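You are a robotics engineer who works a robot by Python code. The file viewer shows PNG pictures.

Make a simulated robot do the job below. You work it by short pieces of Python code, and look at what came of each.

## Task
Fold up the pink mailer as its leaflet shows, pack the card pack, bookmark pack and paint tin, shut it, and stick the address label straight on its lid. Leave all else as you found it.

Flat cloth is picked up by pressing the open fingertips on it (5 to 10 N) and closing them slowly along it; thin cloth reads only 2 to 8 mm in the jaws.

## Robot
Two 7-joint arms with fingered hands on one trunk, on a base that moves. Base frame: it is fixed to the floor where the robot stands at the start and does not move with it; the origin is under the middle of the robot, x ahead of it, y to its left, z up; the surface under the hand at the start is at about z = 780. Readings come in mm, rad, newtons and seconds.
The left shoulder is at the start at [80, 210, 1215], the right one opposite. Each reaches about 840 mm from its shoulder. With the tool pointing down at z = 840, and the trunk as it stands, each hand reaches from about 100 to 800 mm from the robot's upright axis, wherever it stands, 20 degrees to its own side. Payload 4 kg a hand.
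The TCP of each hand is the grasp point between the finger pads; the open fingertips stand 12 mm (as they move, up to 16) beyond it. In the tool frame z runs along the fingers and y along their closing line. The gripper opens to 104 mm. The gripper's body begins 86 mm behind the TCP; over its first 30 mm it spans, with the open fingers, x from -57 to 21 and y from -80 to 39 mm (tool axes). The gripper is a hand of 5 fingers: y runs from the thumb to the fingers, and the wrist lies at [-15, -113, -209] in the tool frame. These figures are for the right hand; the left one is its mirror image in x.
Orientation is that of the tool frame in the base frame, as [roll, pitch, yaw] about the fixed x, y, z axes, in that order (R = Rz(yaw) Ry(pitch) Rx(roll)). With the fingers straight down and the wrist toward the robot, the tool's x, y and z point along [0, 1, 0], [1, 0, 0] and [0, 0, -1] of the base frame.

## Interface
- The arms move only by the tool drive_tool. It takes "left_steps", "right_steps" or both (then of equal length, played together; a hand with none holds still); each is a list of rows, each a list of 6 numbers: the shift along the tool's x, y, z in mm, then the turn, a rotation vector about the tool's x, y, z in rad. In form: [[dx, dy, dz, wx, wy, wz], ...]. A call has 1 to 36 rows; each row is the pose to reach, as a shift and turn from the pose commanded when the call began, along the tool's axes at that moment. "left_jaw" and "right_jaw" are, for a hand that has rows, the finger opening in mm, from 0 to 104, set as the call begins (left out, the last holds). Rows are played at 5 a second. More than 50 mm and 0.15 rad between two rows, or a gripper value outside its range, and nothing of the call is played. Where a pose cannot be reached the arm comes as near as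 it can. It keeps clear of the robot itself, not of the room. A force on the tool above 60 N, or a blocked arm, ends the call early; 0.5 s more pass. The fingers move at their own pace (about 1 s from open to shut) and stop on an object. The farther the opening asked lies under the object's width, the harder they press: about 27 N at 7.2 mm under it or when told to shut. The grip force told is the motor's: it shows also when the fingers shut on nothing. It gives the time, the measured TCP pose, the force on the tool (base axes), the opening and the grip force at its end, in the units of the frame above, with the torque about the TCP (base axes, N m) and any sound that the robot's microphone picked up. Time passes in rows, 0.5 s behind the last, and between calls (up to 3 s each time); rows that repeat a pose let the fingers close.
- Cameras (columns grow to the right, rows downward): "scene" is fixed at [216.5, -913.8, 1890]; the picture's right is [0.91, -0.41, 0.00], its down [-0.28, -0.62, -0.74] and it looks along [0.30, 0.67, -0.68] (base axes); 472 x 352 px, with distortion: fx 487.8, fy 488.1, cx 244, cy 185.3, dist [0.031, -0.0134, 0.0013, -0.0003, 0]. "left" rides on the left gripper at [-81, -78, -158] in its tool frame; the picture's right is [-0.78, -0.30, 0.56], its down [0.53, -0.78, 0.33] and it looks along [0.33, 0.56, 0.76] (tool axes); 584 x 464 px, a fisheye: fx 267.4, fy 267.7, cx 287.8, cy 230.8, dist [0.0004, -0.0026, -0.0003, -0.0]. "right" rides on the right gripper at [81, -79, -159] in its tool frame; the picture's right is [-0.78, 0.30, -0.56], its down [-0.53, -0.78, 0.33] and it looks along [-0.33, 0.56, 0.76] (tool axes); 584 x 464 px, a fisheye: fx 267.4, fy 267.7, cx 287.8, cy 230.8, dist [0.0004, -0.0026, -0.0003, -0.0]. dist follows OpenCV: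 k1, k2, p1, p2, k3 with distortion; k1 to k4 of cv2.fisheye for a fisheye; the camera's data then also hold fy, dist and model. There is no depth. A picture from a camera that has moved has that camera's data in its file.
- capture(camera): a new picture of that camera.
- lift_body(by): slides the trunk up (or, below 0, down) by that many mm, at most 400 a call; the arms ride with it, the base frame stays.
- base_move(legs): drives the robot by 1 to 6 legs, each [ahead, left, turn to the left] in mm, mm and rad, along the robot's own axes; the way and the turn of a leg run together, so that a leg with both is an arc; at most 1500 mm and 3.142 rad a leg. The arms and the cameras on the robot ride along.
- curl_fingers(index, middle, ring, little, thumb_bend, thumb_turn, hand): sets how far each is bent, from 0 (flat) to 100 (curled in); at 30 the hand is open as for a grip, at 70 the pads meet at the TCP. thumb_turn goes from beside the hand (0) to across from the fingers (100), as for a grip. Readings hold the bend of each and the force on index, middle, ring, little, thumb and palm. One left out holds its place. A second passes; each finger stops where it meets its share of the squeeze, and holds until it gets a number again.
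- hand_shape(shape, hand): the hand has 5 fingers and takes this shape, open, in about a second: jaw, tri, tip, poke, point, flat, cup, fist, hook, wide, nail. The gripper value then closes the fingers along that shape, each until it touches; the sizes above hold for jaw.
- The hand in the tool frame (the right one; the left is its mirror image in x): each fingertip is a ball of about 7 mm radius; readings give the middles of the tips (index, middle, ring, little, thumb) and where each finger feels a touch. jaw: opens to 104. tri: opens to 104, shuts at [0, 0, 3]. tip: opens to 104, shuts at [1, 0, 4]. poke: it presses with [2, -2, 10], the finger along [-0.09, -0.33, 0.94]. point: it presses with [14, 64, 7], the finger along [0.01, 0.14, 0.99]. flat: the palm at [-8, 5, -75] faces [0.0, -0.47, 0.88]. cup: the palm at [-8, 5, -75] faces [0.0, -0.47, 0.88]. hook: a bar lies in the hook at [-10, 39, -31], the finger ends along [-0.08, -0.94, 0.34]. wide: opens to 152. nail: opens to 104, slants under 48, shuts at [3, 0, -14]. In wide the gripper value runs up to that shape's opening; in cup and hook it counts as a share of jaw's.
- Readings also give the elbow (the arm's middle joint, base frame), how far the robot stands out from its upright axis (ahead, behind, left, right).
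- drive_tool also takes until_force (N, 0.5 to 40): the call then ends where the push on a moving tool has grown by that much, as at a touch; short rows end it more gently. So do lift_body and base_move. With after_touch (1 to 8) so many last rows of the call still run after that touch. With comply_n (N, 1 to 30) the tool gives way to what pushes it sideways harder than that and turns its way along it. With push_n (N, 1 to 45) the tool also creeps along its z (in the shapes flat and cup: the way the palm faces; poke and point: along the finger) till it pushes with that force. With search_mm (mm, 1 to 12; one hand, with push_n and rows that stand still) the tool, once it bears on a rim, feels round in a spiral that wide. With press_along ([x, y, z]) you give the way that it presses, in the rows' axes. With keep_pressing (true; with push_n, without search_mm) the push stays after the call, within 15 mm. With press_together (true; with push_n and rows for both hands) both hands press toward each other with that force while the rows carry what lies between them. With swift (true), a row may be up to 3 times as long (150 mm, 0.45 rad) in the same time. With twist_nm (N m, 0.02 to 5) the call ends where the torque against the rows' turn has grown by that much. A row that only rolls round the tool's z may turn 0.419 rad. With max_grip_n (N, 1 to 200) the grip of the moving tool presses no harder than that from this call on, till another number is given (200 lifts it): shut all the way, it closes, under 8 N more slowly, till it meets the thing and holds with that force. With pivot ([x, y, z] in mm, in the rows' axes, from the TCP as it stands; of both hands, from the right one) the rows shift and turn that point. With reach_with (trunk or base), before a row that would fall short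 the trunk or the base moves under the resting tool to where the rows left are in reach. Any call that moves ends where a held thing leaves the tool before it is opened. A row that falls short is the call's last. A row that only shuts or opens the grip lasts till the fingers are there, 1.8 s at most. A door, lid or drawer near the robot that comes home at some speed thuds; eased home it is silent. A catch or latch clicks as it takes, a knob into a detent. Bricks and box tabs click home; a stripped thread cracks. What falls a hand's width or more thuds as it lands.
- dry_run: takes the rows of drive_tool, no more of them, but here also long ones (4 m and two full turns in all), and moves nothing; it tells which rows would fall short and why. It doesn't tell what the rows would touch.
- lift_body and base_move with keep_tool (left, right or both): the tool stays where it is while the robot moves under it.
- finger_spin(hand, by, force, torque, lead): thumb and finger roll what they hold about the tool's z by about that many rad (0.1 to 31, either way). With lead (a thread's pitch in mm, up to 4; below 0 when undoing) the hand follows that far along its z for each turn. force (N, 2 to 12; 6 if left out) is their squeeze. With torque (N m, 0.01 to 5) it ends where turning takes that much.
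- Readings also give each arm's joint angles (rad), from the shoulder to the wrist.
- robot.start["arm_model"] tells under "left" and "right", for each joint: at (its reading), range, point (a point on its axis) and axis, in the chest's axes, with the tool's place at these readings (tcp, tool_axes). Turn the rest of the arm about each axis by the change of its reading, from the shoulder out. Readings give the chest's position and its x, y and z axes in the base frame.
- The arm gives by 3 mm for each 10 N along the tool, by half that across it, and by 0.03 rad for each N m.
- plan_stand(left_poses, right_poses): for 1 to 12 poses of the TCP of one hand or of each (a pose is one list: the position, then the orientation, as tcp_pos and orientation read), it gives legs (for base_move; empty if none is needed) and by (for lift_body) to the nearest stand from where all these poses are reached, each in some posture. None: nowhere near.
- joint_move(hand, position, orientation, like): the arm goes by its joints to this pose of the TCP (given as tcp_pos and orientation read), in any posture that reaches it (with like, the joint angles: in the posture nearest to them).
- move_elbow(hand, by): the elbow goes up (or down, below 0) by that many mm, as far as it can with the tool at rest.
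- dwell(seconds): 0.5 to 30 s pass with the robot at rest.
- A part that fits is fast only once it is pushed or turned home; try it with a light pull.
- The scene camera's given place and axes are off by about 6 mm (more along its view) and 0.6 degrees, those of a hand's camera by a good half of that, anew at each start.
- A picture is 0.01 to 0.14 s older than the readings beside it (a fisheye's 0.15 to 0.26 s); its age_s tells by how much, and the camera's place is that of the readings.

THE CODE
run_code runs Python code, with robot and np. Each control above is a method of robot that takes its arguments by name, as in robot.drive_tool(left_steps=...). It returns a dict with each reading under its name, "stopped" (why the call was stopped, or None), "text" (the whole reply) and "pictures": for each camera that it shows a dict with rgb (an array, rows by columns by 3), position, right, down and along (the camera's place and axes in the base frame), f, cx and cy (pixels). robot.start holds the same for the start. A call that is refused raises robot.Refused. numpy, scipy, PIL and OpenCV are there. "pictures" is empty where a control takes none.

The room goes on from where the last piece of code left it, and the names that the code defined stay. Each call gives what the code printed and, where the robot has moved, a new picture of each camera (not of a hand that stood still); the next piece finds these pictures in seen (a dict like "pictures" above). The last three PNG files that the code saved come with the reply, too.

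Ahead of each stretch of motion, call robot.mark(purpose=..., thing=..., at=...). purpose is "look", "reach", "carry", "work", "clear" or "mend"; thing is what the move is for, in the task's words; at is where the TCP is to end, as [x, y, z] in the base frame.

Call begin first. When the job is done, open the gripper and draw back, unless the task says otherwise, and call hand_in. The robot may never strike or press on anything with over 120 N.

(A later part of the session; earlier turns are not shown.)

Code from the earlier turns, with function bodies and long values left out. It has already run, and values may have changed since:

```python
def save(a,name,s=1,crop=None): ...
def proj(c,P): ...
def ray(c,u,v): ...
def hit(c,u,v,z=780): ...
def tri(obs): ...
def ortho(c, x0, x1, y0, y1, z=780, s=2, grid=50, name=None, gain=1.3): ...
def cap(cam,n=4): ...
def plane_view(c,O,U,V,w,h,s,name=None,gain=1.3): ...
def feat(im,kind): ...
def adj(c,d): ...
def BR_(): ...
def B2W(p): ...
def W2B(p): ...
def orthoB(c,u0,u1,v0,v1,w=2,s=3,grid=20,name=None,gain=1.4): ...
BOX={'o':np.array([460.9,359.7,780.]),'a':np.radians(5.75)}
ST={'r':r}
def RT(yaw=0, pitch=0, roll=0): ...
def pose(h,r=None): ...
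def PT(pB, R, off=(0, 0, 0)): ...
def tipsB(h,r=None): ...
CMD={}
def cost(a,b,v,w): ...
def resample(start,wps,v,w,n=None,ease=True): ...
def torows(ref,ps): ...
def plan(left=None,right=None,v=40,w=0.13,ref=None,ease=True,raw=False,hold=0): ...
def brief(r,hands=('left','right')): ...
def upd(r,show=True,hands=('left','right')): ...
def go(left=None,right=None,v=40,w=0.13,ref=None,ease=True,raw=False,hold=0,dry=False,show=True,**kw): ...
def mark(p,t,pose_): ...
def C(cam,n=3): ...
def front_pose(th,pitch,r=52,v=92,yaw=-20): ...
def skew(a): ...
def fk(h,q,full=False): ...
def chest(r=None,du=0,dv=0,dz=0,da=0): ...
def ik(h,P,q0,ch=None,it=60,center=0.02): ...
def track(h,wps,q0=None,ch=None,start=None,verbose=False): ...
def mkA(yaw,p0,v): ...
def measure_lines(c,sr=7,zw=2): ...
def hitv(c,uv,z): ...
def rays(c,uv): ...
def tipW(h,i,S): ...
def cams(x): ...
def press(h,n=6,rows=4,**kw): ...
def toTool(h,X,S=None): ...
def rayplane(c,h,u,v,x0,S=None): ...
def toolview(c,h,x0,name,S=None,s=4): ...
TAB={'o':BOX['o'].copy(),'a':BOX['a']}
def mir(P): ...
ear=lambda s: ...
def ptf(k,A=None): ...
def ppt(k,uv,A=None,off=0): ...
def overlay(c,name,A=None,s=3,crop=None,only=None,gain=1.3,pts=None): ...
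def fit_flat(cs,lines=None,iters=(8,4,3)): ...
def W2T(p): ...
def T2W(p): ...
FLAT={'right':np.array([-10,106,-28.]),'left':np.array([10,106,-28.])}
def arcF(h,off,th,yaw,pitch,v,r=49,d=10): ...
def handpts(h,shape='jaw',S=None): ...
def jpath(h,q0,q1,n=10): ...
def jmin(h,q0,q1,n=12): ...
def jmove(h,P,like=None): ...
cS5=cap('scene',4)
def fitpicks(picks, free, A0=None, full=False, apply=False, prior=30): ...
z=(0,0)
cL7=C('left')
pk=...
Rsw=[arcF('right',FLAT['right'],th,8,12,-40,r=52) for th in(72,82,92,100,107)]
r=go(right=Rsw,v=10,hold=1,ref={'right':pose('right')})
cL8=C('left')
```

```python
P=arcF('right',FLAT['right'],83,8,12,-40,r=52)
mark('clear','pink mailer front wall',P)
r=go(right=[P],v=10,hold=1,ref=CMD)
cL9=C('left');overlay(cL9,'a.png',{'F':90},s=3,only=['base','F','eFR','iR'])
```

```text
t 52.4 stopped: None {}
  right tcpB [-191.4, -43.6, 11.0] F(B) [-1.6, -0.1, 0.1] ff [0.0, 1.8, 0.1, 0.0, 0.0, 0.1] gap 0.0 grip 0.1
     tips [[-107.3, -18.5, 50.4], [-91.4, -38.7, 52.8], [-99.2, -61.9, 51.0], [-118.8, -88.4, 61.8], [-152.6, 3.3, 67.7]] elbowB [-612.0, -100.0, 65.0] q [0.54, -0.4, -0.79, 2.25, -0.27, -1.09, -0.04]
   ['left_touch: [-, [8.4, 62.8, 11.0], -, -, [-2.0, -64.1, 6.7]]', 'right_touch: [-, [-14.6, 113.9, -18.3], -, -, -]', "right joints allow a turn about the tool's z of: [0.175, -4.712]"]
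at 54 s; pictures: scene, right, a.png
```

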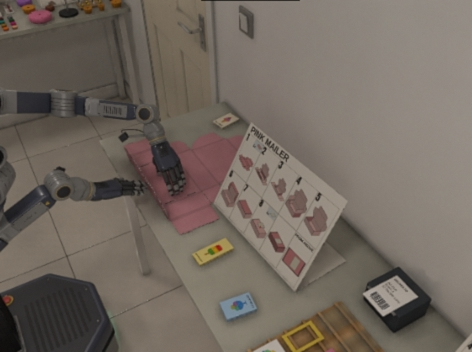

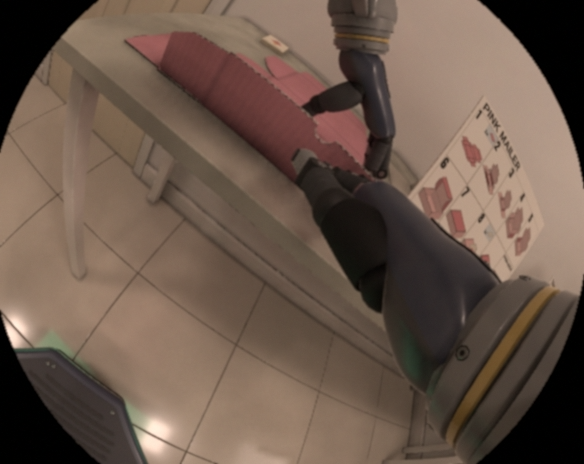

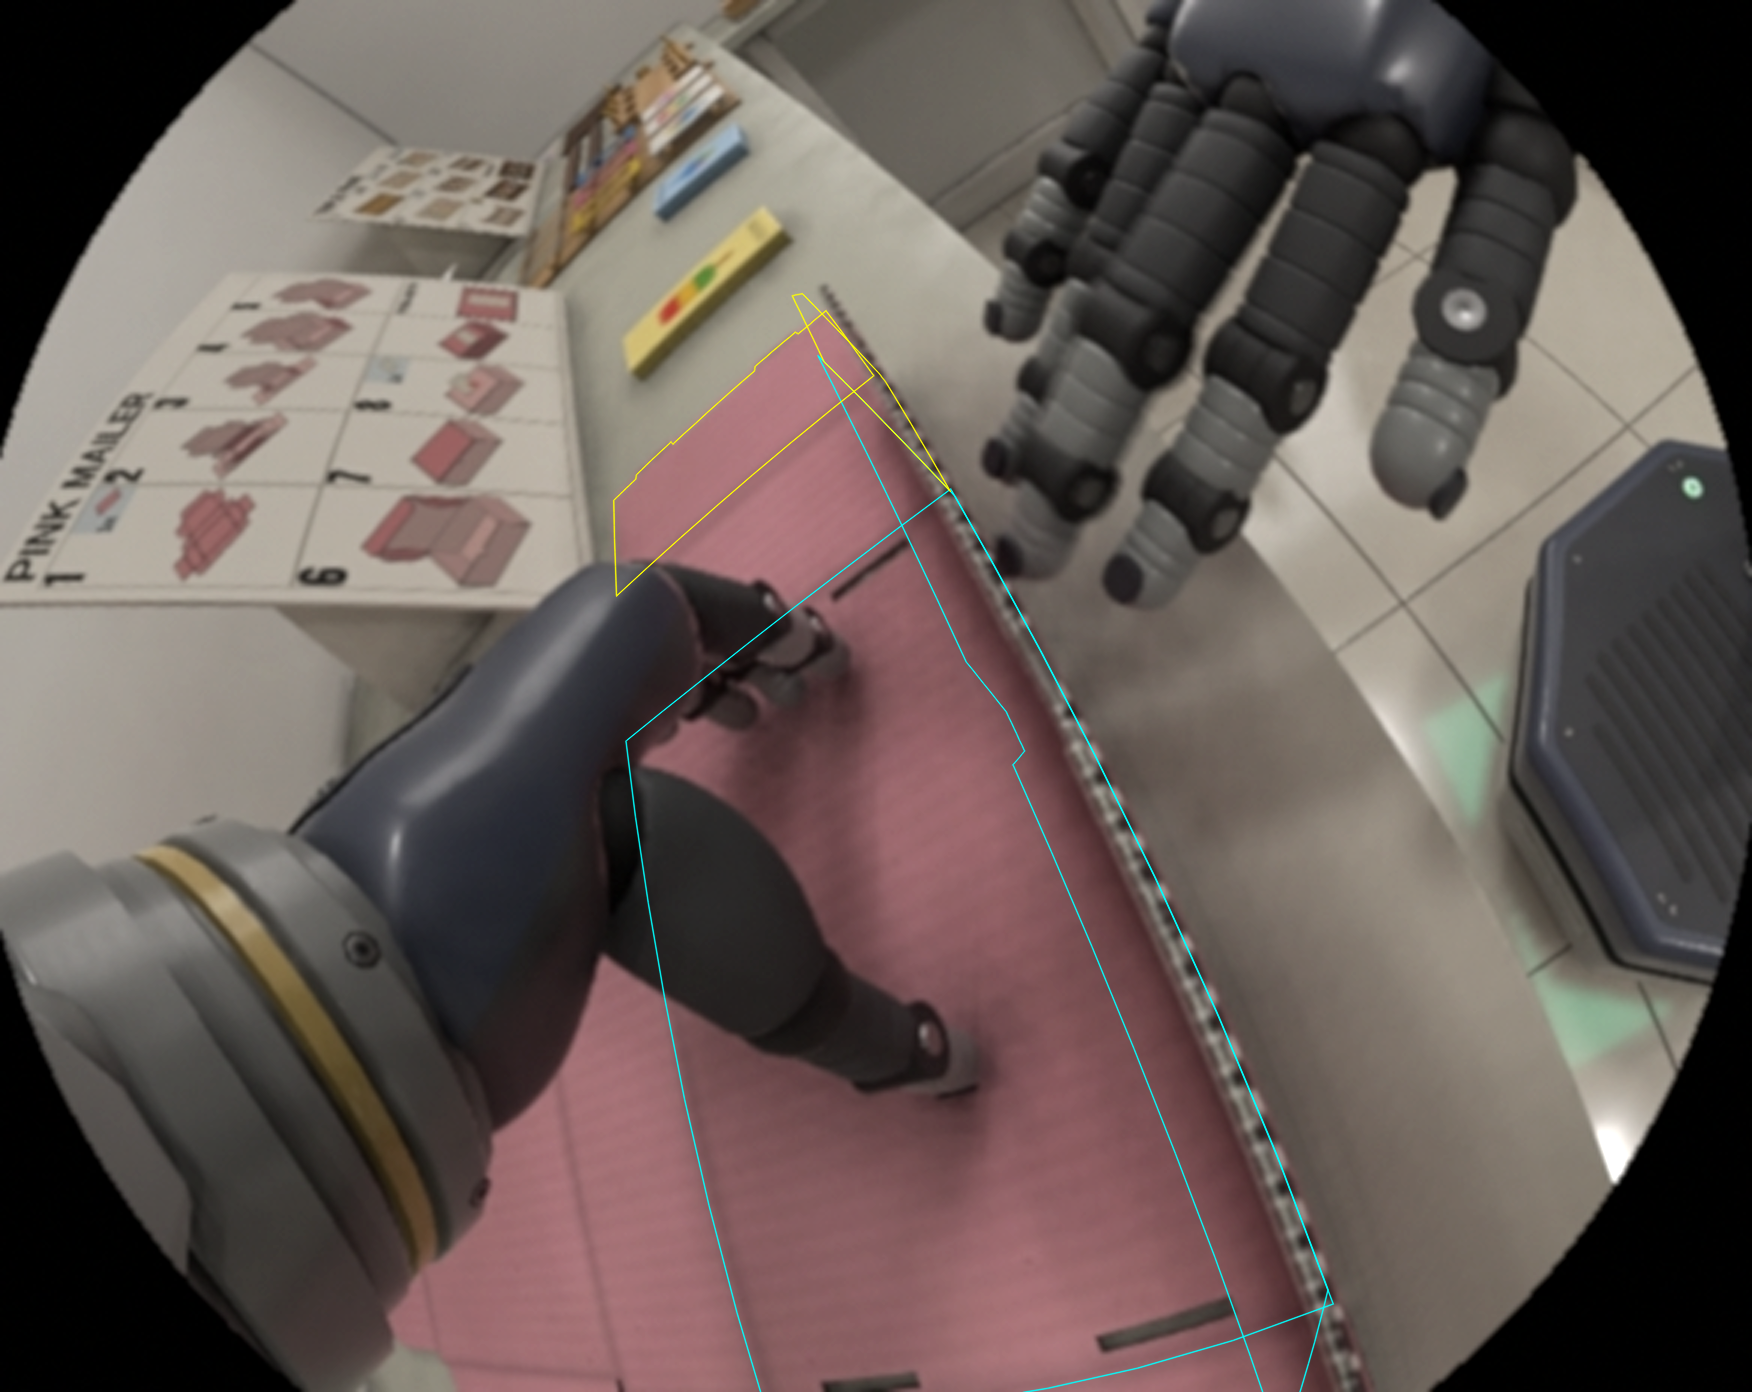

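```python
P=arcF('right',FLAT['right'],60,8,12,-40,r=52)
mark('work','pink mailer front wall',arcF('right',FLAT['right'],146,8,5,-40,r=50))
go(right=[P],v=12,ref=CMD)
cA=C('left',2);overlay(cA,'b.png',{'F':65},s=2,only=['base','F'])
pL,RL=pose('left')
up=[(pL+[0,0,22],RL),PT([14,-28,26],RT(-90,-3)),PT([14,-28,14],RT(-90,-3))]
go(left=up,v=14,show=False)
upd(robot.drive_tool(left_steps=[[0,0,5,0,0,0],[0,0,10,0,0,0]]),hands=('left',))
```

```text
t 56.1 stopped: None {}
  right tcpB [-210.6, -43.2, 0.0] F(B) [-0.9, 0.7, 0.1] ff [0.0, 0.3, 0.0, 0.0, 0.1, 0.1] gap 0.0 grip 0.0
     tips [[-125.3, -19.3, 39.7], [-109.5, -38.8, 41.1], [-117.7, -61.9, 39.5], [-137.8, -88.2, 50.5], [-171.6, 3.5, 56.7]] elbowB [-642.0, -92.0, 83.0] q [0.49, -0.52, -0.72, 2.27, -0.28, -1.0, -0.08]
   ['left_touch: [-, [8.0, 63.2, 12.3], -, -, [-3.5, -64.0, 6.2]]', "right joints allow a turn about the tool's z of: [0.0, -5.236]"]
t 61.1 stopped: None {}
  left tcpB [9.2, -30.7, 14.7] F(B) [-10.1, 8.3, 34.6] ff [0.0, 34.5, 0.0, 0.1, 0.0, 0.0] gap 100.2 grip 0.1
     tips [[0.9, -89.4, 11.1], [17.9, -88.5, 10.9], [35.8, -90.8, 14.1], [51.0, -89.0, 34.1], [11.3, 29.5, 11.8]] elbowB [-215.0, 258.0, 232.0] q [-0.1, 1.25, -1.15, 0.52, 1.64, -1.2, -1.17]
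   ['left_touch: [-, [10.6, 60.3, 11.1], -, -, -]', "left joints allow a turn about the tool's z of: [0.175, -2.443]"]
at 61 s; pictures: scene, right, left, b.png
```

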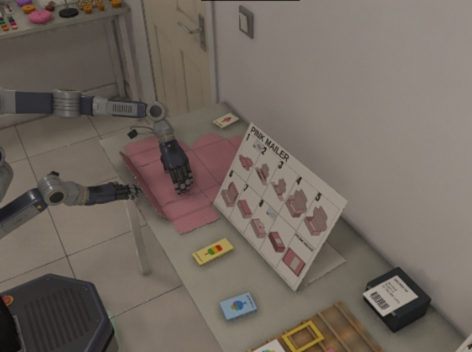

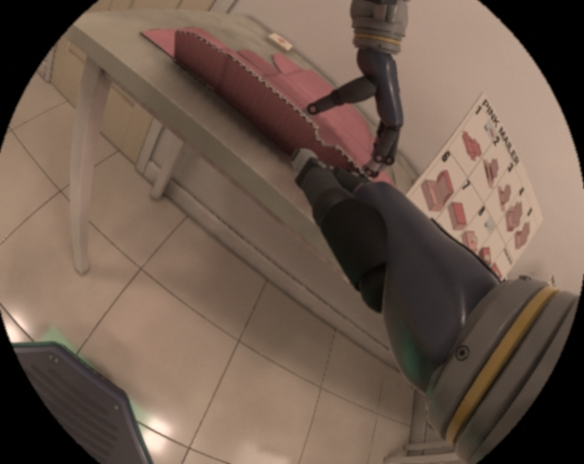

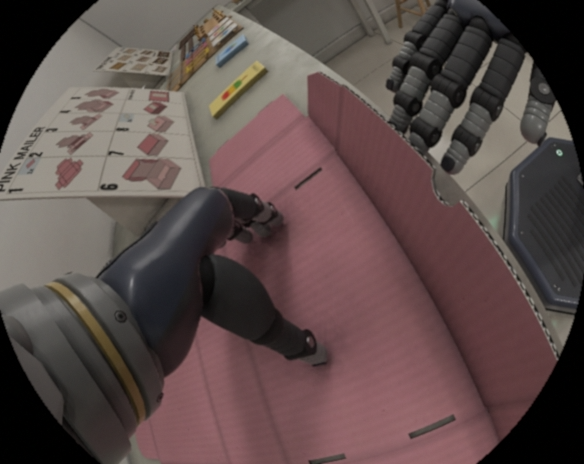

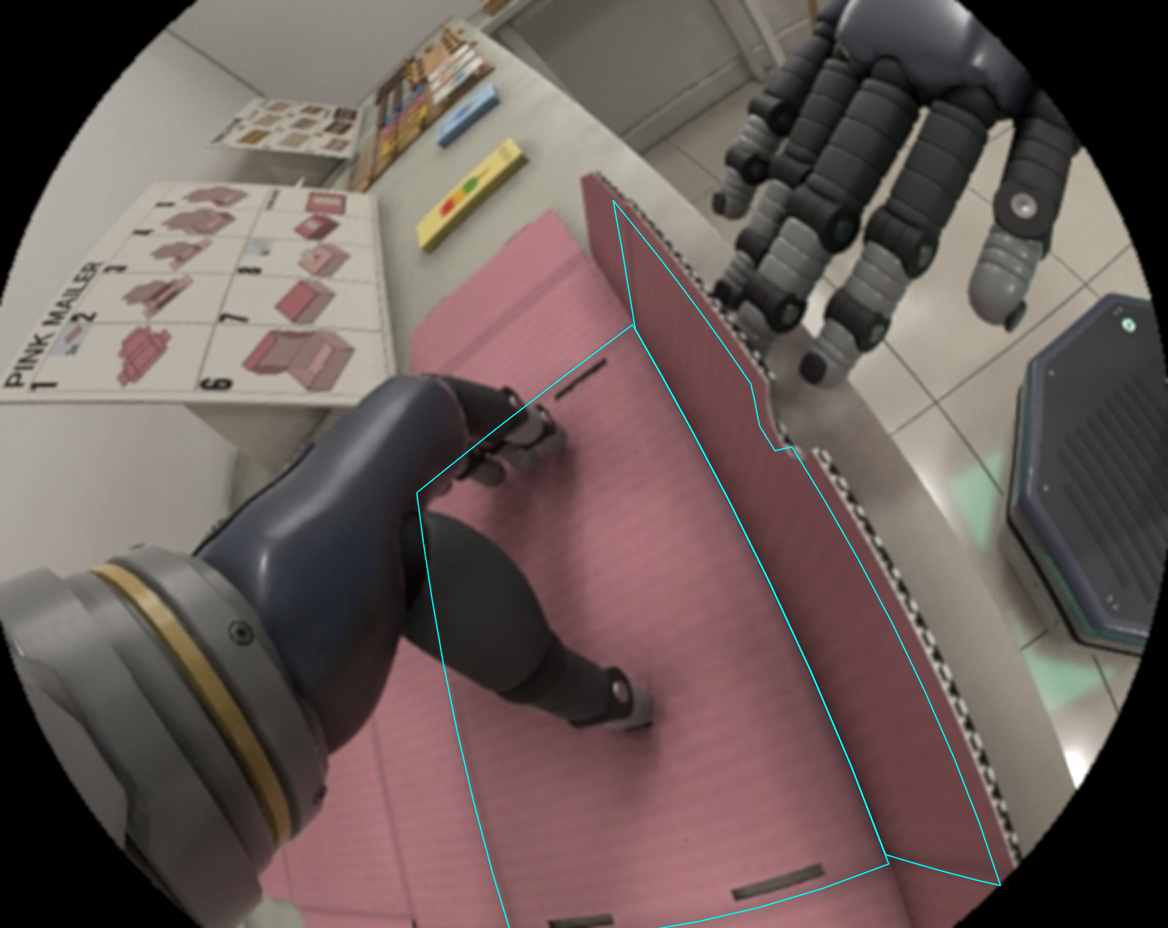

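```python
upd(robot.drive_tool(left_steps=[[0,0,-2,-0.012,0,0],[0,0,-4,-0.022,0,0]]),hands=('left',))
cA=C('left',2);overlay(cA,'b.png',{'F':58},s=2,only=['base','F','iR'])
Rsw=[arcF('right',FLAT['right'],th,8,np.interp(th,[100,160],[12,-12]),-40,r=51) for th in(72,85,100,115,130,145,162)]
mark('work','pink mailer front wall',Rsw[-1])
r=go(right=Rsw,v=13,hold=2,ref=CMD);brief(r,('left',))
cL10=C('left');overlay(cL10,'a.png',{'F':158},s=3,only=['base','F','eFR','iR'])
```

```text
t 62.0 stopped: None {}
  left tcpB [10.4, -28.8, 12.3] F(B) [-5.2, 6.5, 25.5] ff [0.0, 25.2, 0.0, 0.0, 0.7, 0.1] gap 101.2 grip 0.1
     tips [[2.6, -87.6, 9.6], [22.4, -93.8, 9.3], [37.5, -88.6, 12.4], [52.8, -86.5, 32.4], [12.0, 31.3, 8.5]] elbowB [-215.0, 261.0, 232.0] q [-0.08, 1.24, -1.14, 0.54, 1.64, -1.19, -1.16]
   ['left_touch: [-, [10.7, 67.1, 10.5], -, -, [-0.7, -60.4, 8.8]]', "left joints allow a turn about the tool's z of: [0.175, -2.443]"]
t 64.5 stopped: None {}
  right tcpB [-140.5, -45.1, 33.6] F(B) [-14.6, 2.6, 11.2] ff [0.0, 19.1, 0.0, 0.1, 0.0, 0.1] gap 0.0 grip 0.0
     tips [[-47.2, -20.1, 38.6], [-32.4, -38.0, 35.7], [-36.8, -62.1, 41.5], [-53.8, -87.5, 56.9], [-84.6, 4.6, 69.9]] elbowB [-378.0, -227.0, 65.0] q [0.45, 0.5, -0.91, 1.95, 0.23, -1.79, 0.45]
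   ['left_touch: [-, [11.2, 64.2, 10.6], -, -, -]', 'right_touch: [-, [-13.0, 114.6, -17.7], -, -, -]', "right joints allow a turn about the tool's z of: [0.349, -2.967]"]
t 64.5 stopped: None {}
  left tcpB [12.8, -32.5, 14.1] F(B) [4.0, -1.8, 23.3] ff [0.1, 22.4, 0.0, 0.0, 0.1, 0.0] gap 96.1 grip 0.1
     tips [[6.3, -91.5, 11.2], [26.9, -94.1, 11.2], [41.2, -91.8, 14.4], [56.2, -89.3, 34.5], [12.8, 26.5, 10.9]] elbowB [-215.0, 260.0, 229.0] q [-0.09, 1.24, -1.14, 0.54, 1.63, -1.17, -1.14]
   ['left_touch: [-, [11.2, 64.2, 10.6], -, -, -]', 'right_touch: [-, [-13.0, 114.6, -17.7], -, -, -]', "right joints allow a turn about the tool's z of: [0.349, -2.967]"]
at 66 s; pictures: scene, right, left, b.png, a.png
```

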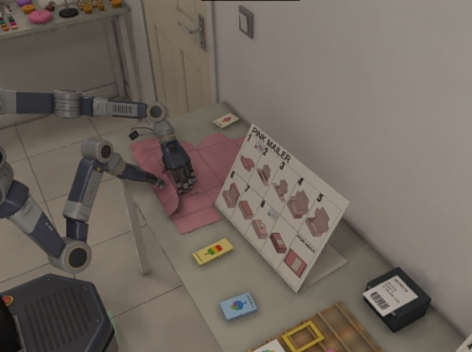

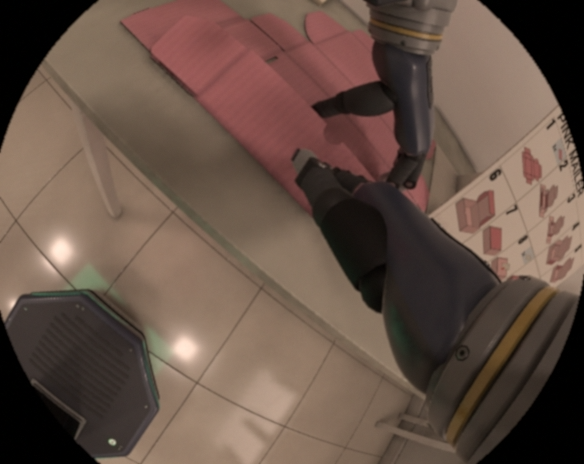

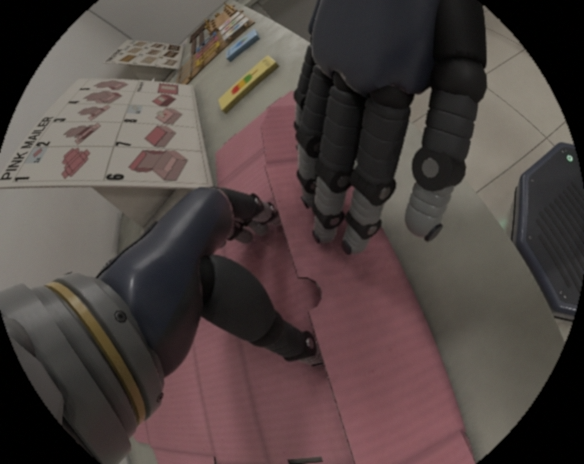

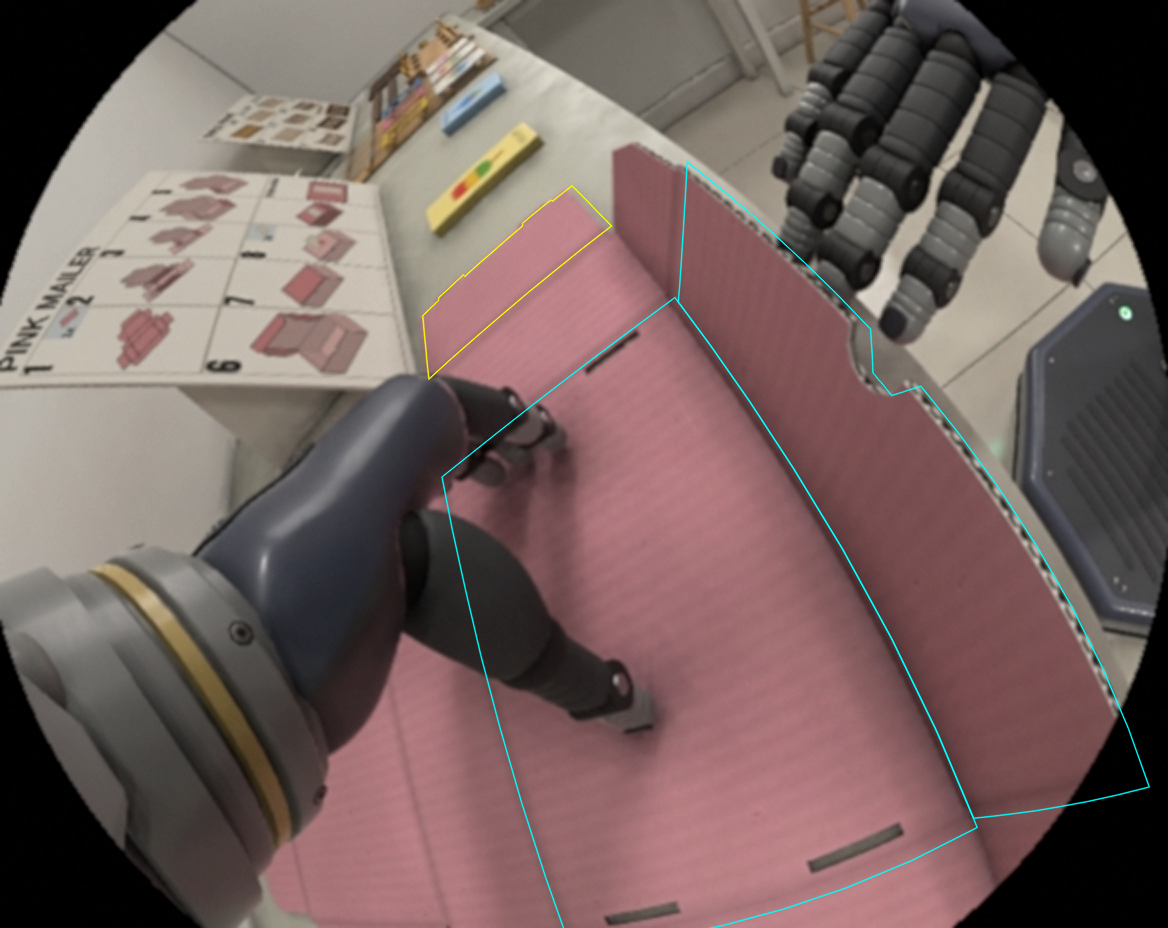

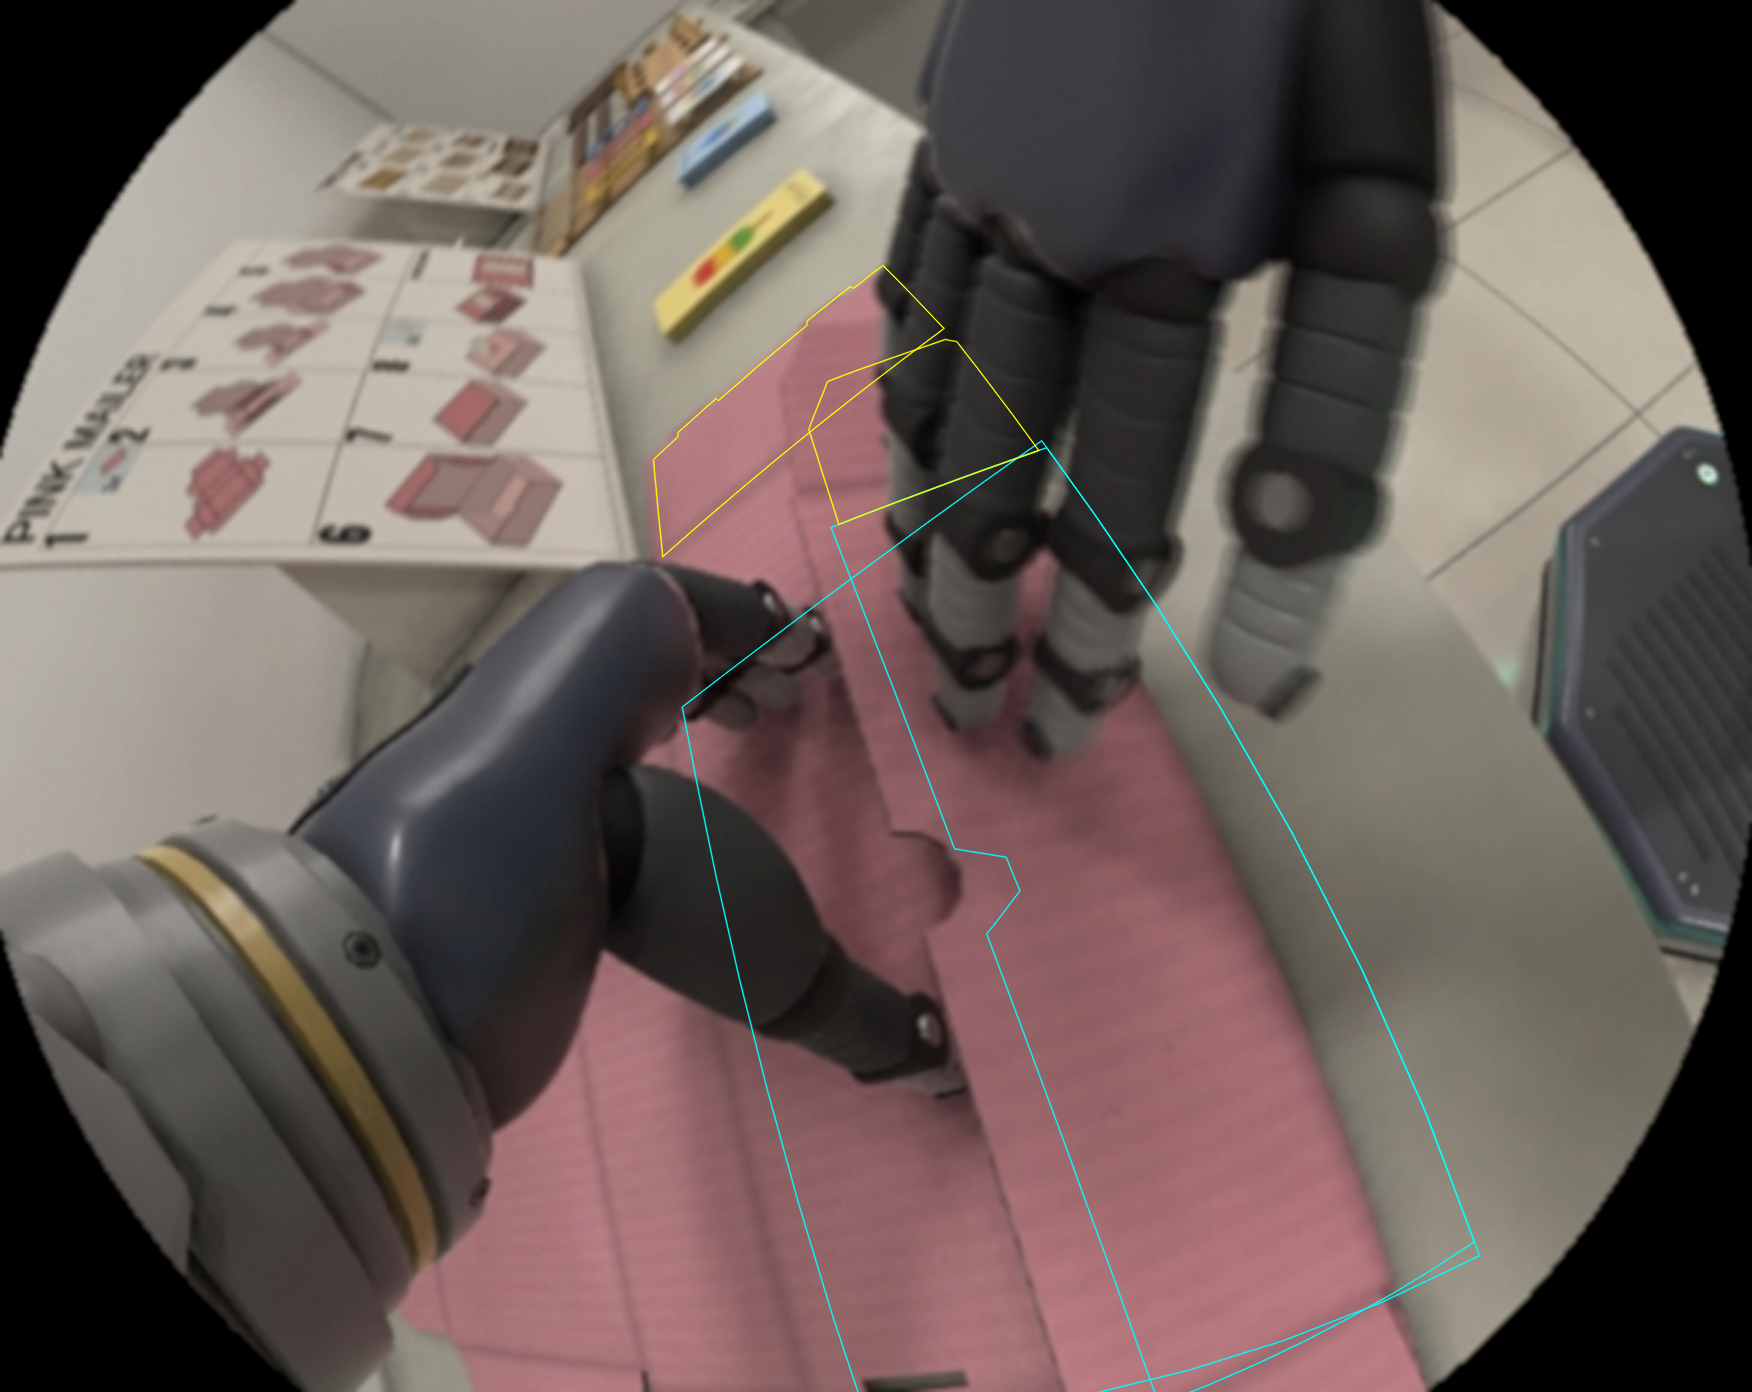

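```python
pk=[(cL10,'base',(23.5,109.7),(966,1379),3,z),(cL10,'base',(54.5,109.7),(866,1388),3,z),(cL10,'B',(142.7,108),(645,1375),3,z),(cL10,'base',(-75.5,112.5),(1392,1283),3,z),
(cL10,'F',(-141.4,10),(925,937),3,z),(cL10,'F',(-141.4,-10),(892,833),3,z),(cL10,'F',(-141.4,-112.5),(797,495),3,z)]
A,R,t=fitpicks(pk,['F'],{'F':140},prior=100)
cS10=cap('scene',3)
P=[arcF('right',FLAT['right'],125,8,0,-40,r=55),PT([-85,-42,62],RT(8,5),FLAT['right']),PT([-110,-45,60],RT(8,5),FLAT['right'])]
mark('clear','pink mailer front wall',P[-1])
go(right=P,v=16,ref=CMD,hold=1)
cL11=C('left');cR11=C('right');save(np.clip(cL11['rgb']*1.3,0,255).astype(np.uint8),'a.png',3)
cS11=cap('scene',3);d=np.abs(cS11['rgb'].astype(float)-cS5['rgb']).sum(2)
save(np.hstack([cS11['rgb'][90:310,90:370],np.repeat(np.clip(d[90:310,90:370]*2,0,255).astype(np.uint8)[...,None],3,2)]),'b.png',3)
```

```text
pose [13.6 -2.4 -2.5] {'F': np.float64(142.4)} res [[-0.3, 0.1], [-1.7, -0.3], [-0.8, 0.7], [1.1, 0.0], [-0.2, -2.5], [1.5, 1.1], [-0.5, 0.1]]
t 71.0 stopped: None {}
  right tcpB [-214.2, -49.5, 30.2] F(B) [-0.5, -0.2, -0.1] ff [0.1, 0.1, 0.0, 0.0, 0.0, 0.1] gap 0.0 grip 0.1
     tips [[-124.8, -25.8, 58.6], [-108.7, -45.1, 58.6], [-115.6, -68.0, 62.5], [-135.8, -93.7, 72.4], [-168.5, -1.7, 80.8]] elbowB [-586.0, -106.0, 53.0] q [0.67, -0.3, -0.96, 2.33, -0.28, -1.41, -0.02]
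   ['left_touch: [-, [9.3, 60.3, 10.2], -, -, [0.5, -59.0, 9.3]]', "right joints allow a turn about the tool's z of: [2.618, -4.538]"]
at 76 s; pictures: scene, right, a.png, b.png
```

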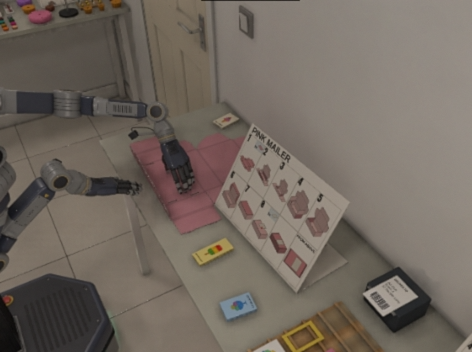

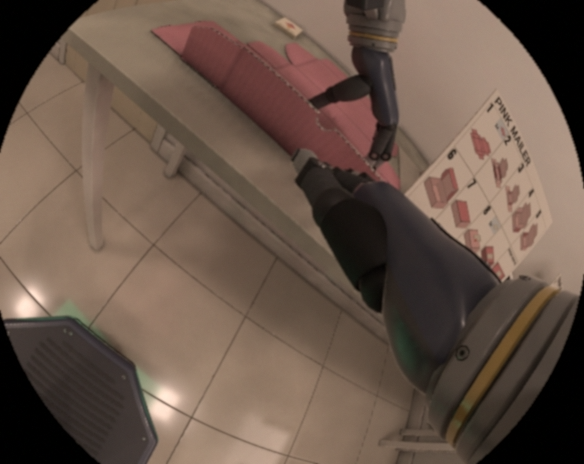

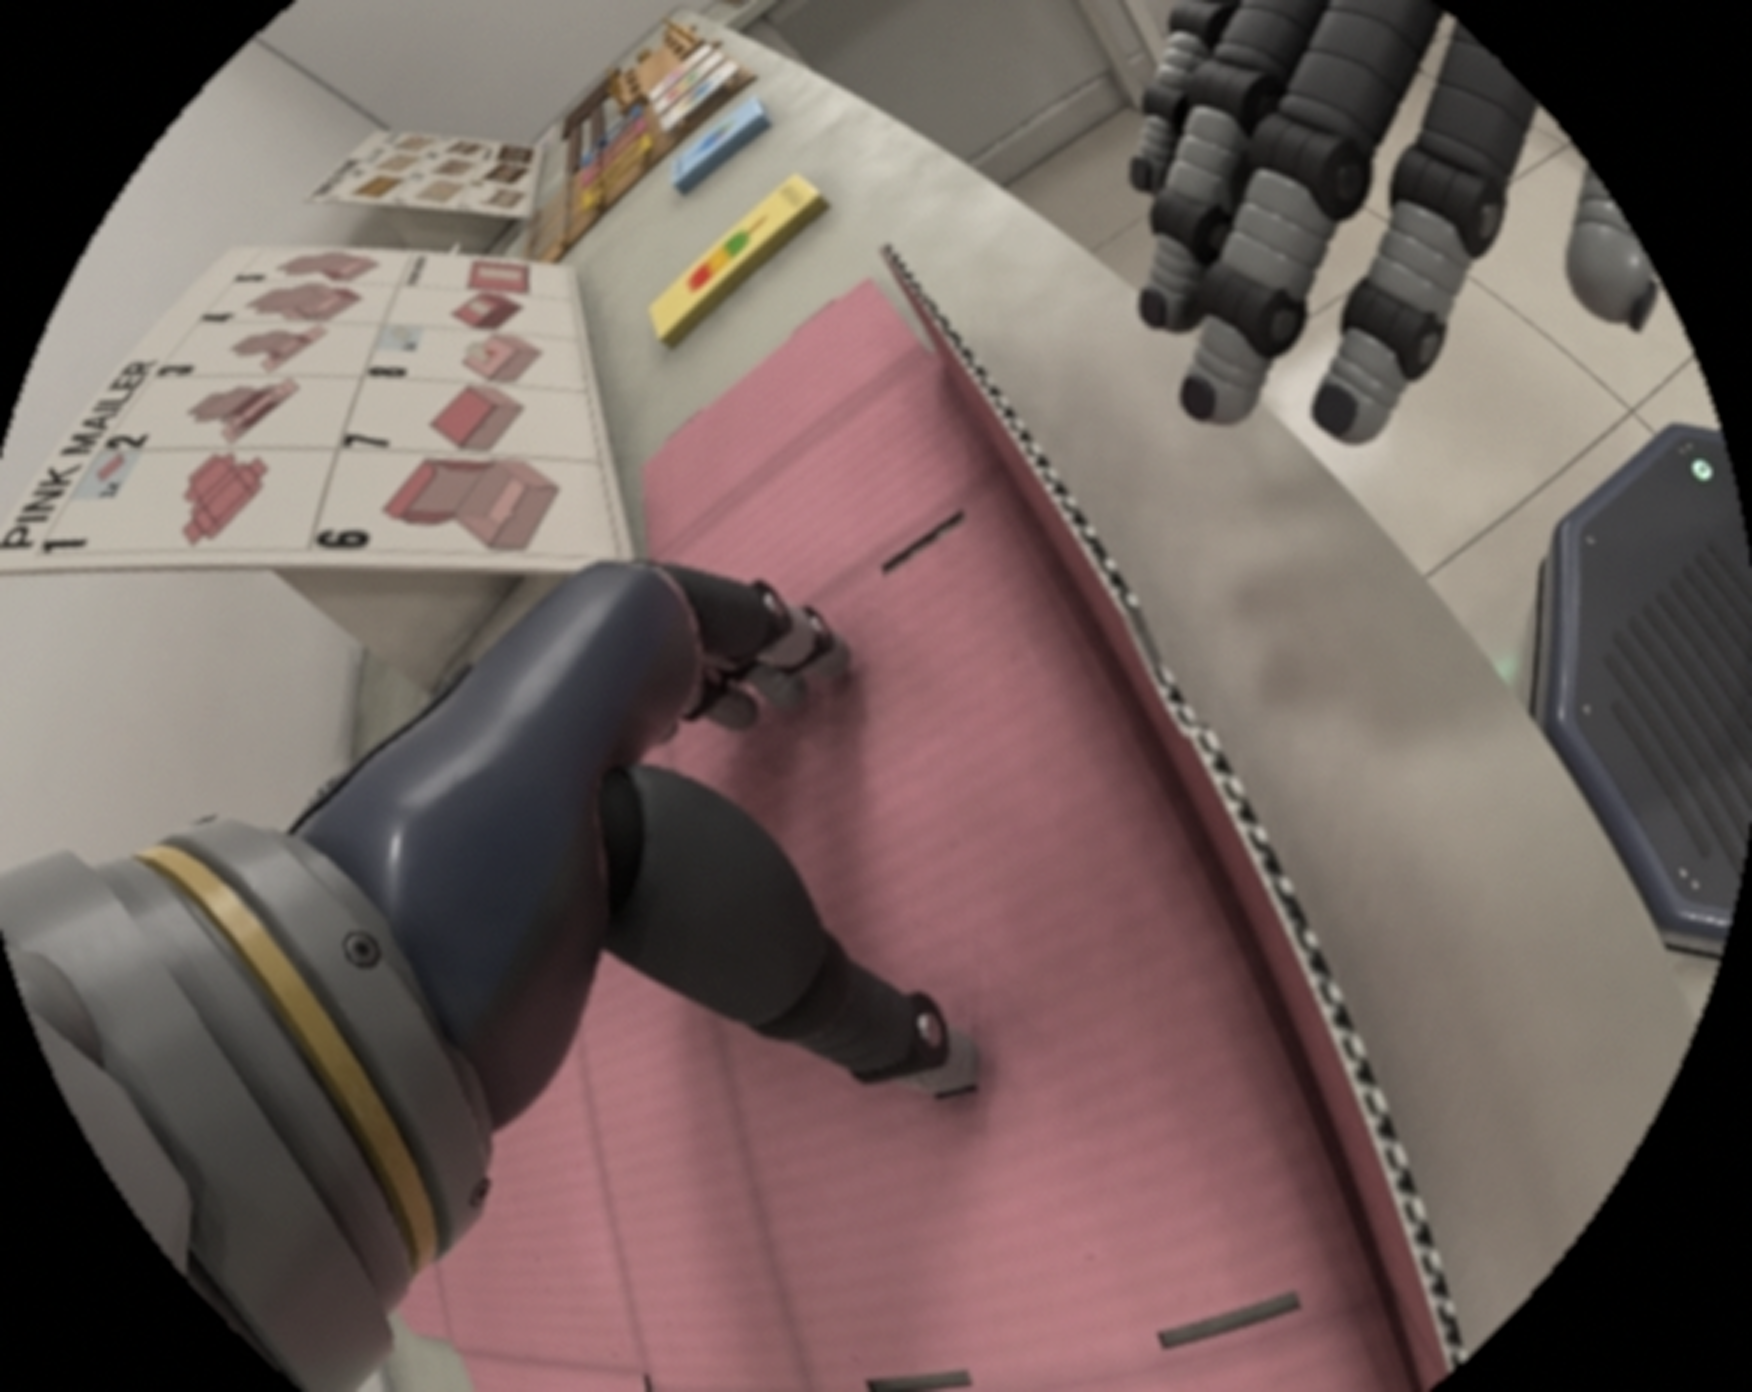

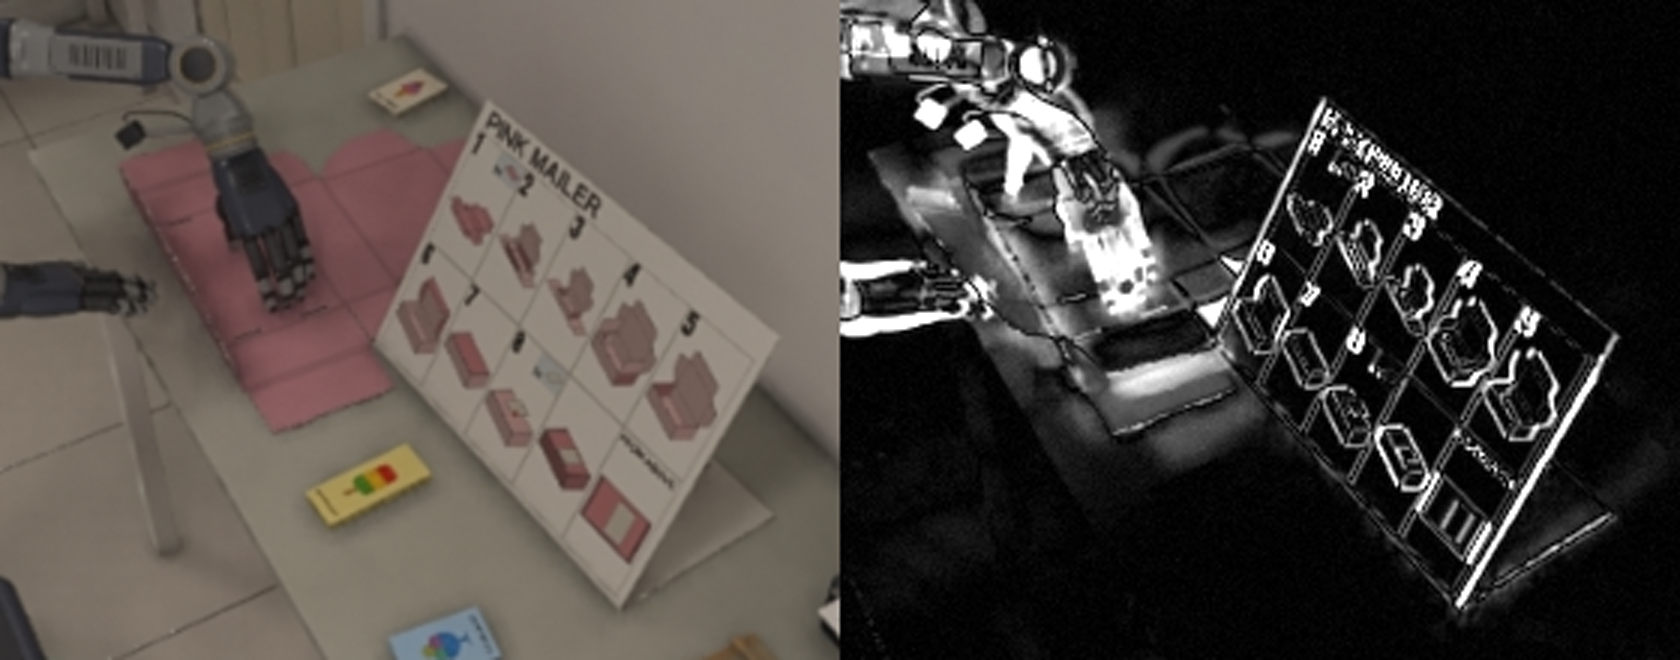

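```python
pk=[(cL11,'base',(23.5,109.7),(969,1379),3,z),(cL11,'base',(54.5,109.7),(868,1388),3,z),(cL11,'B',(142.7,108),(647,1378),3,z),
(cL11,'base',(-54.5,109.7),(1298,1301),3,z),(cL11,'base',(-23.5,109.7),(1161,1340),3,z),(cL11,'base',(-54.5,-109.7),(964,516),3,z),(cL11,'base',(-23.5,-109.7),(884,571),3,z),
(cL11,'F',(-141.4,10),(1190,738),3,z),(cL11,'F',(-141.4,-10),(1122,615),3,z),(cL11,'iR',(-68,-257),(871,279),3,z),(cL11,'iR',(68,-257),(644,466),3,z)]
A,R,t=fitpicks(pk,['F'],{'F':80},prior=100,apply=True)
print(W2T(BOX['o']),np.degrees(BOX['a']-TAB['a']))
overlay(cL11,'a.png',s=2.5);overlay(cR11,'b.png',s=4,crop=(120,0,460,240))
```

```text
pose [13.5 -2.8 -2.4] {'F': np.float64(83.3)} res [[0.5, 0.2], [-0.7, 0.5], [-0.1, 1.8], [0.3, 0.3], [-0.7, 1.4], [0.4, -1.1], [-0.6, -0.3], [-2.0, -4.9], [0.7, 0.4], [-0.1, -0.7], [0.0, -0.3]]
[ 45.23258202 -14.0584215    0.        ] -2.795348943162651
at 76 s; pictures: a.png, b.png
```

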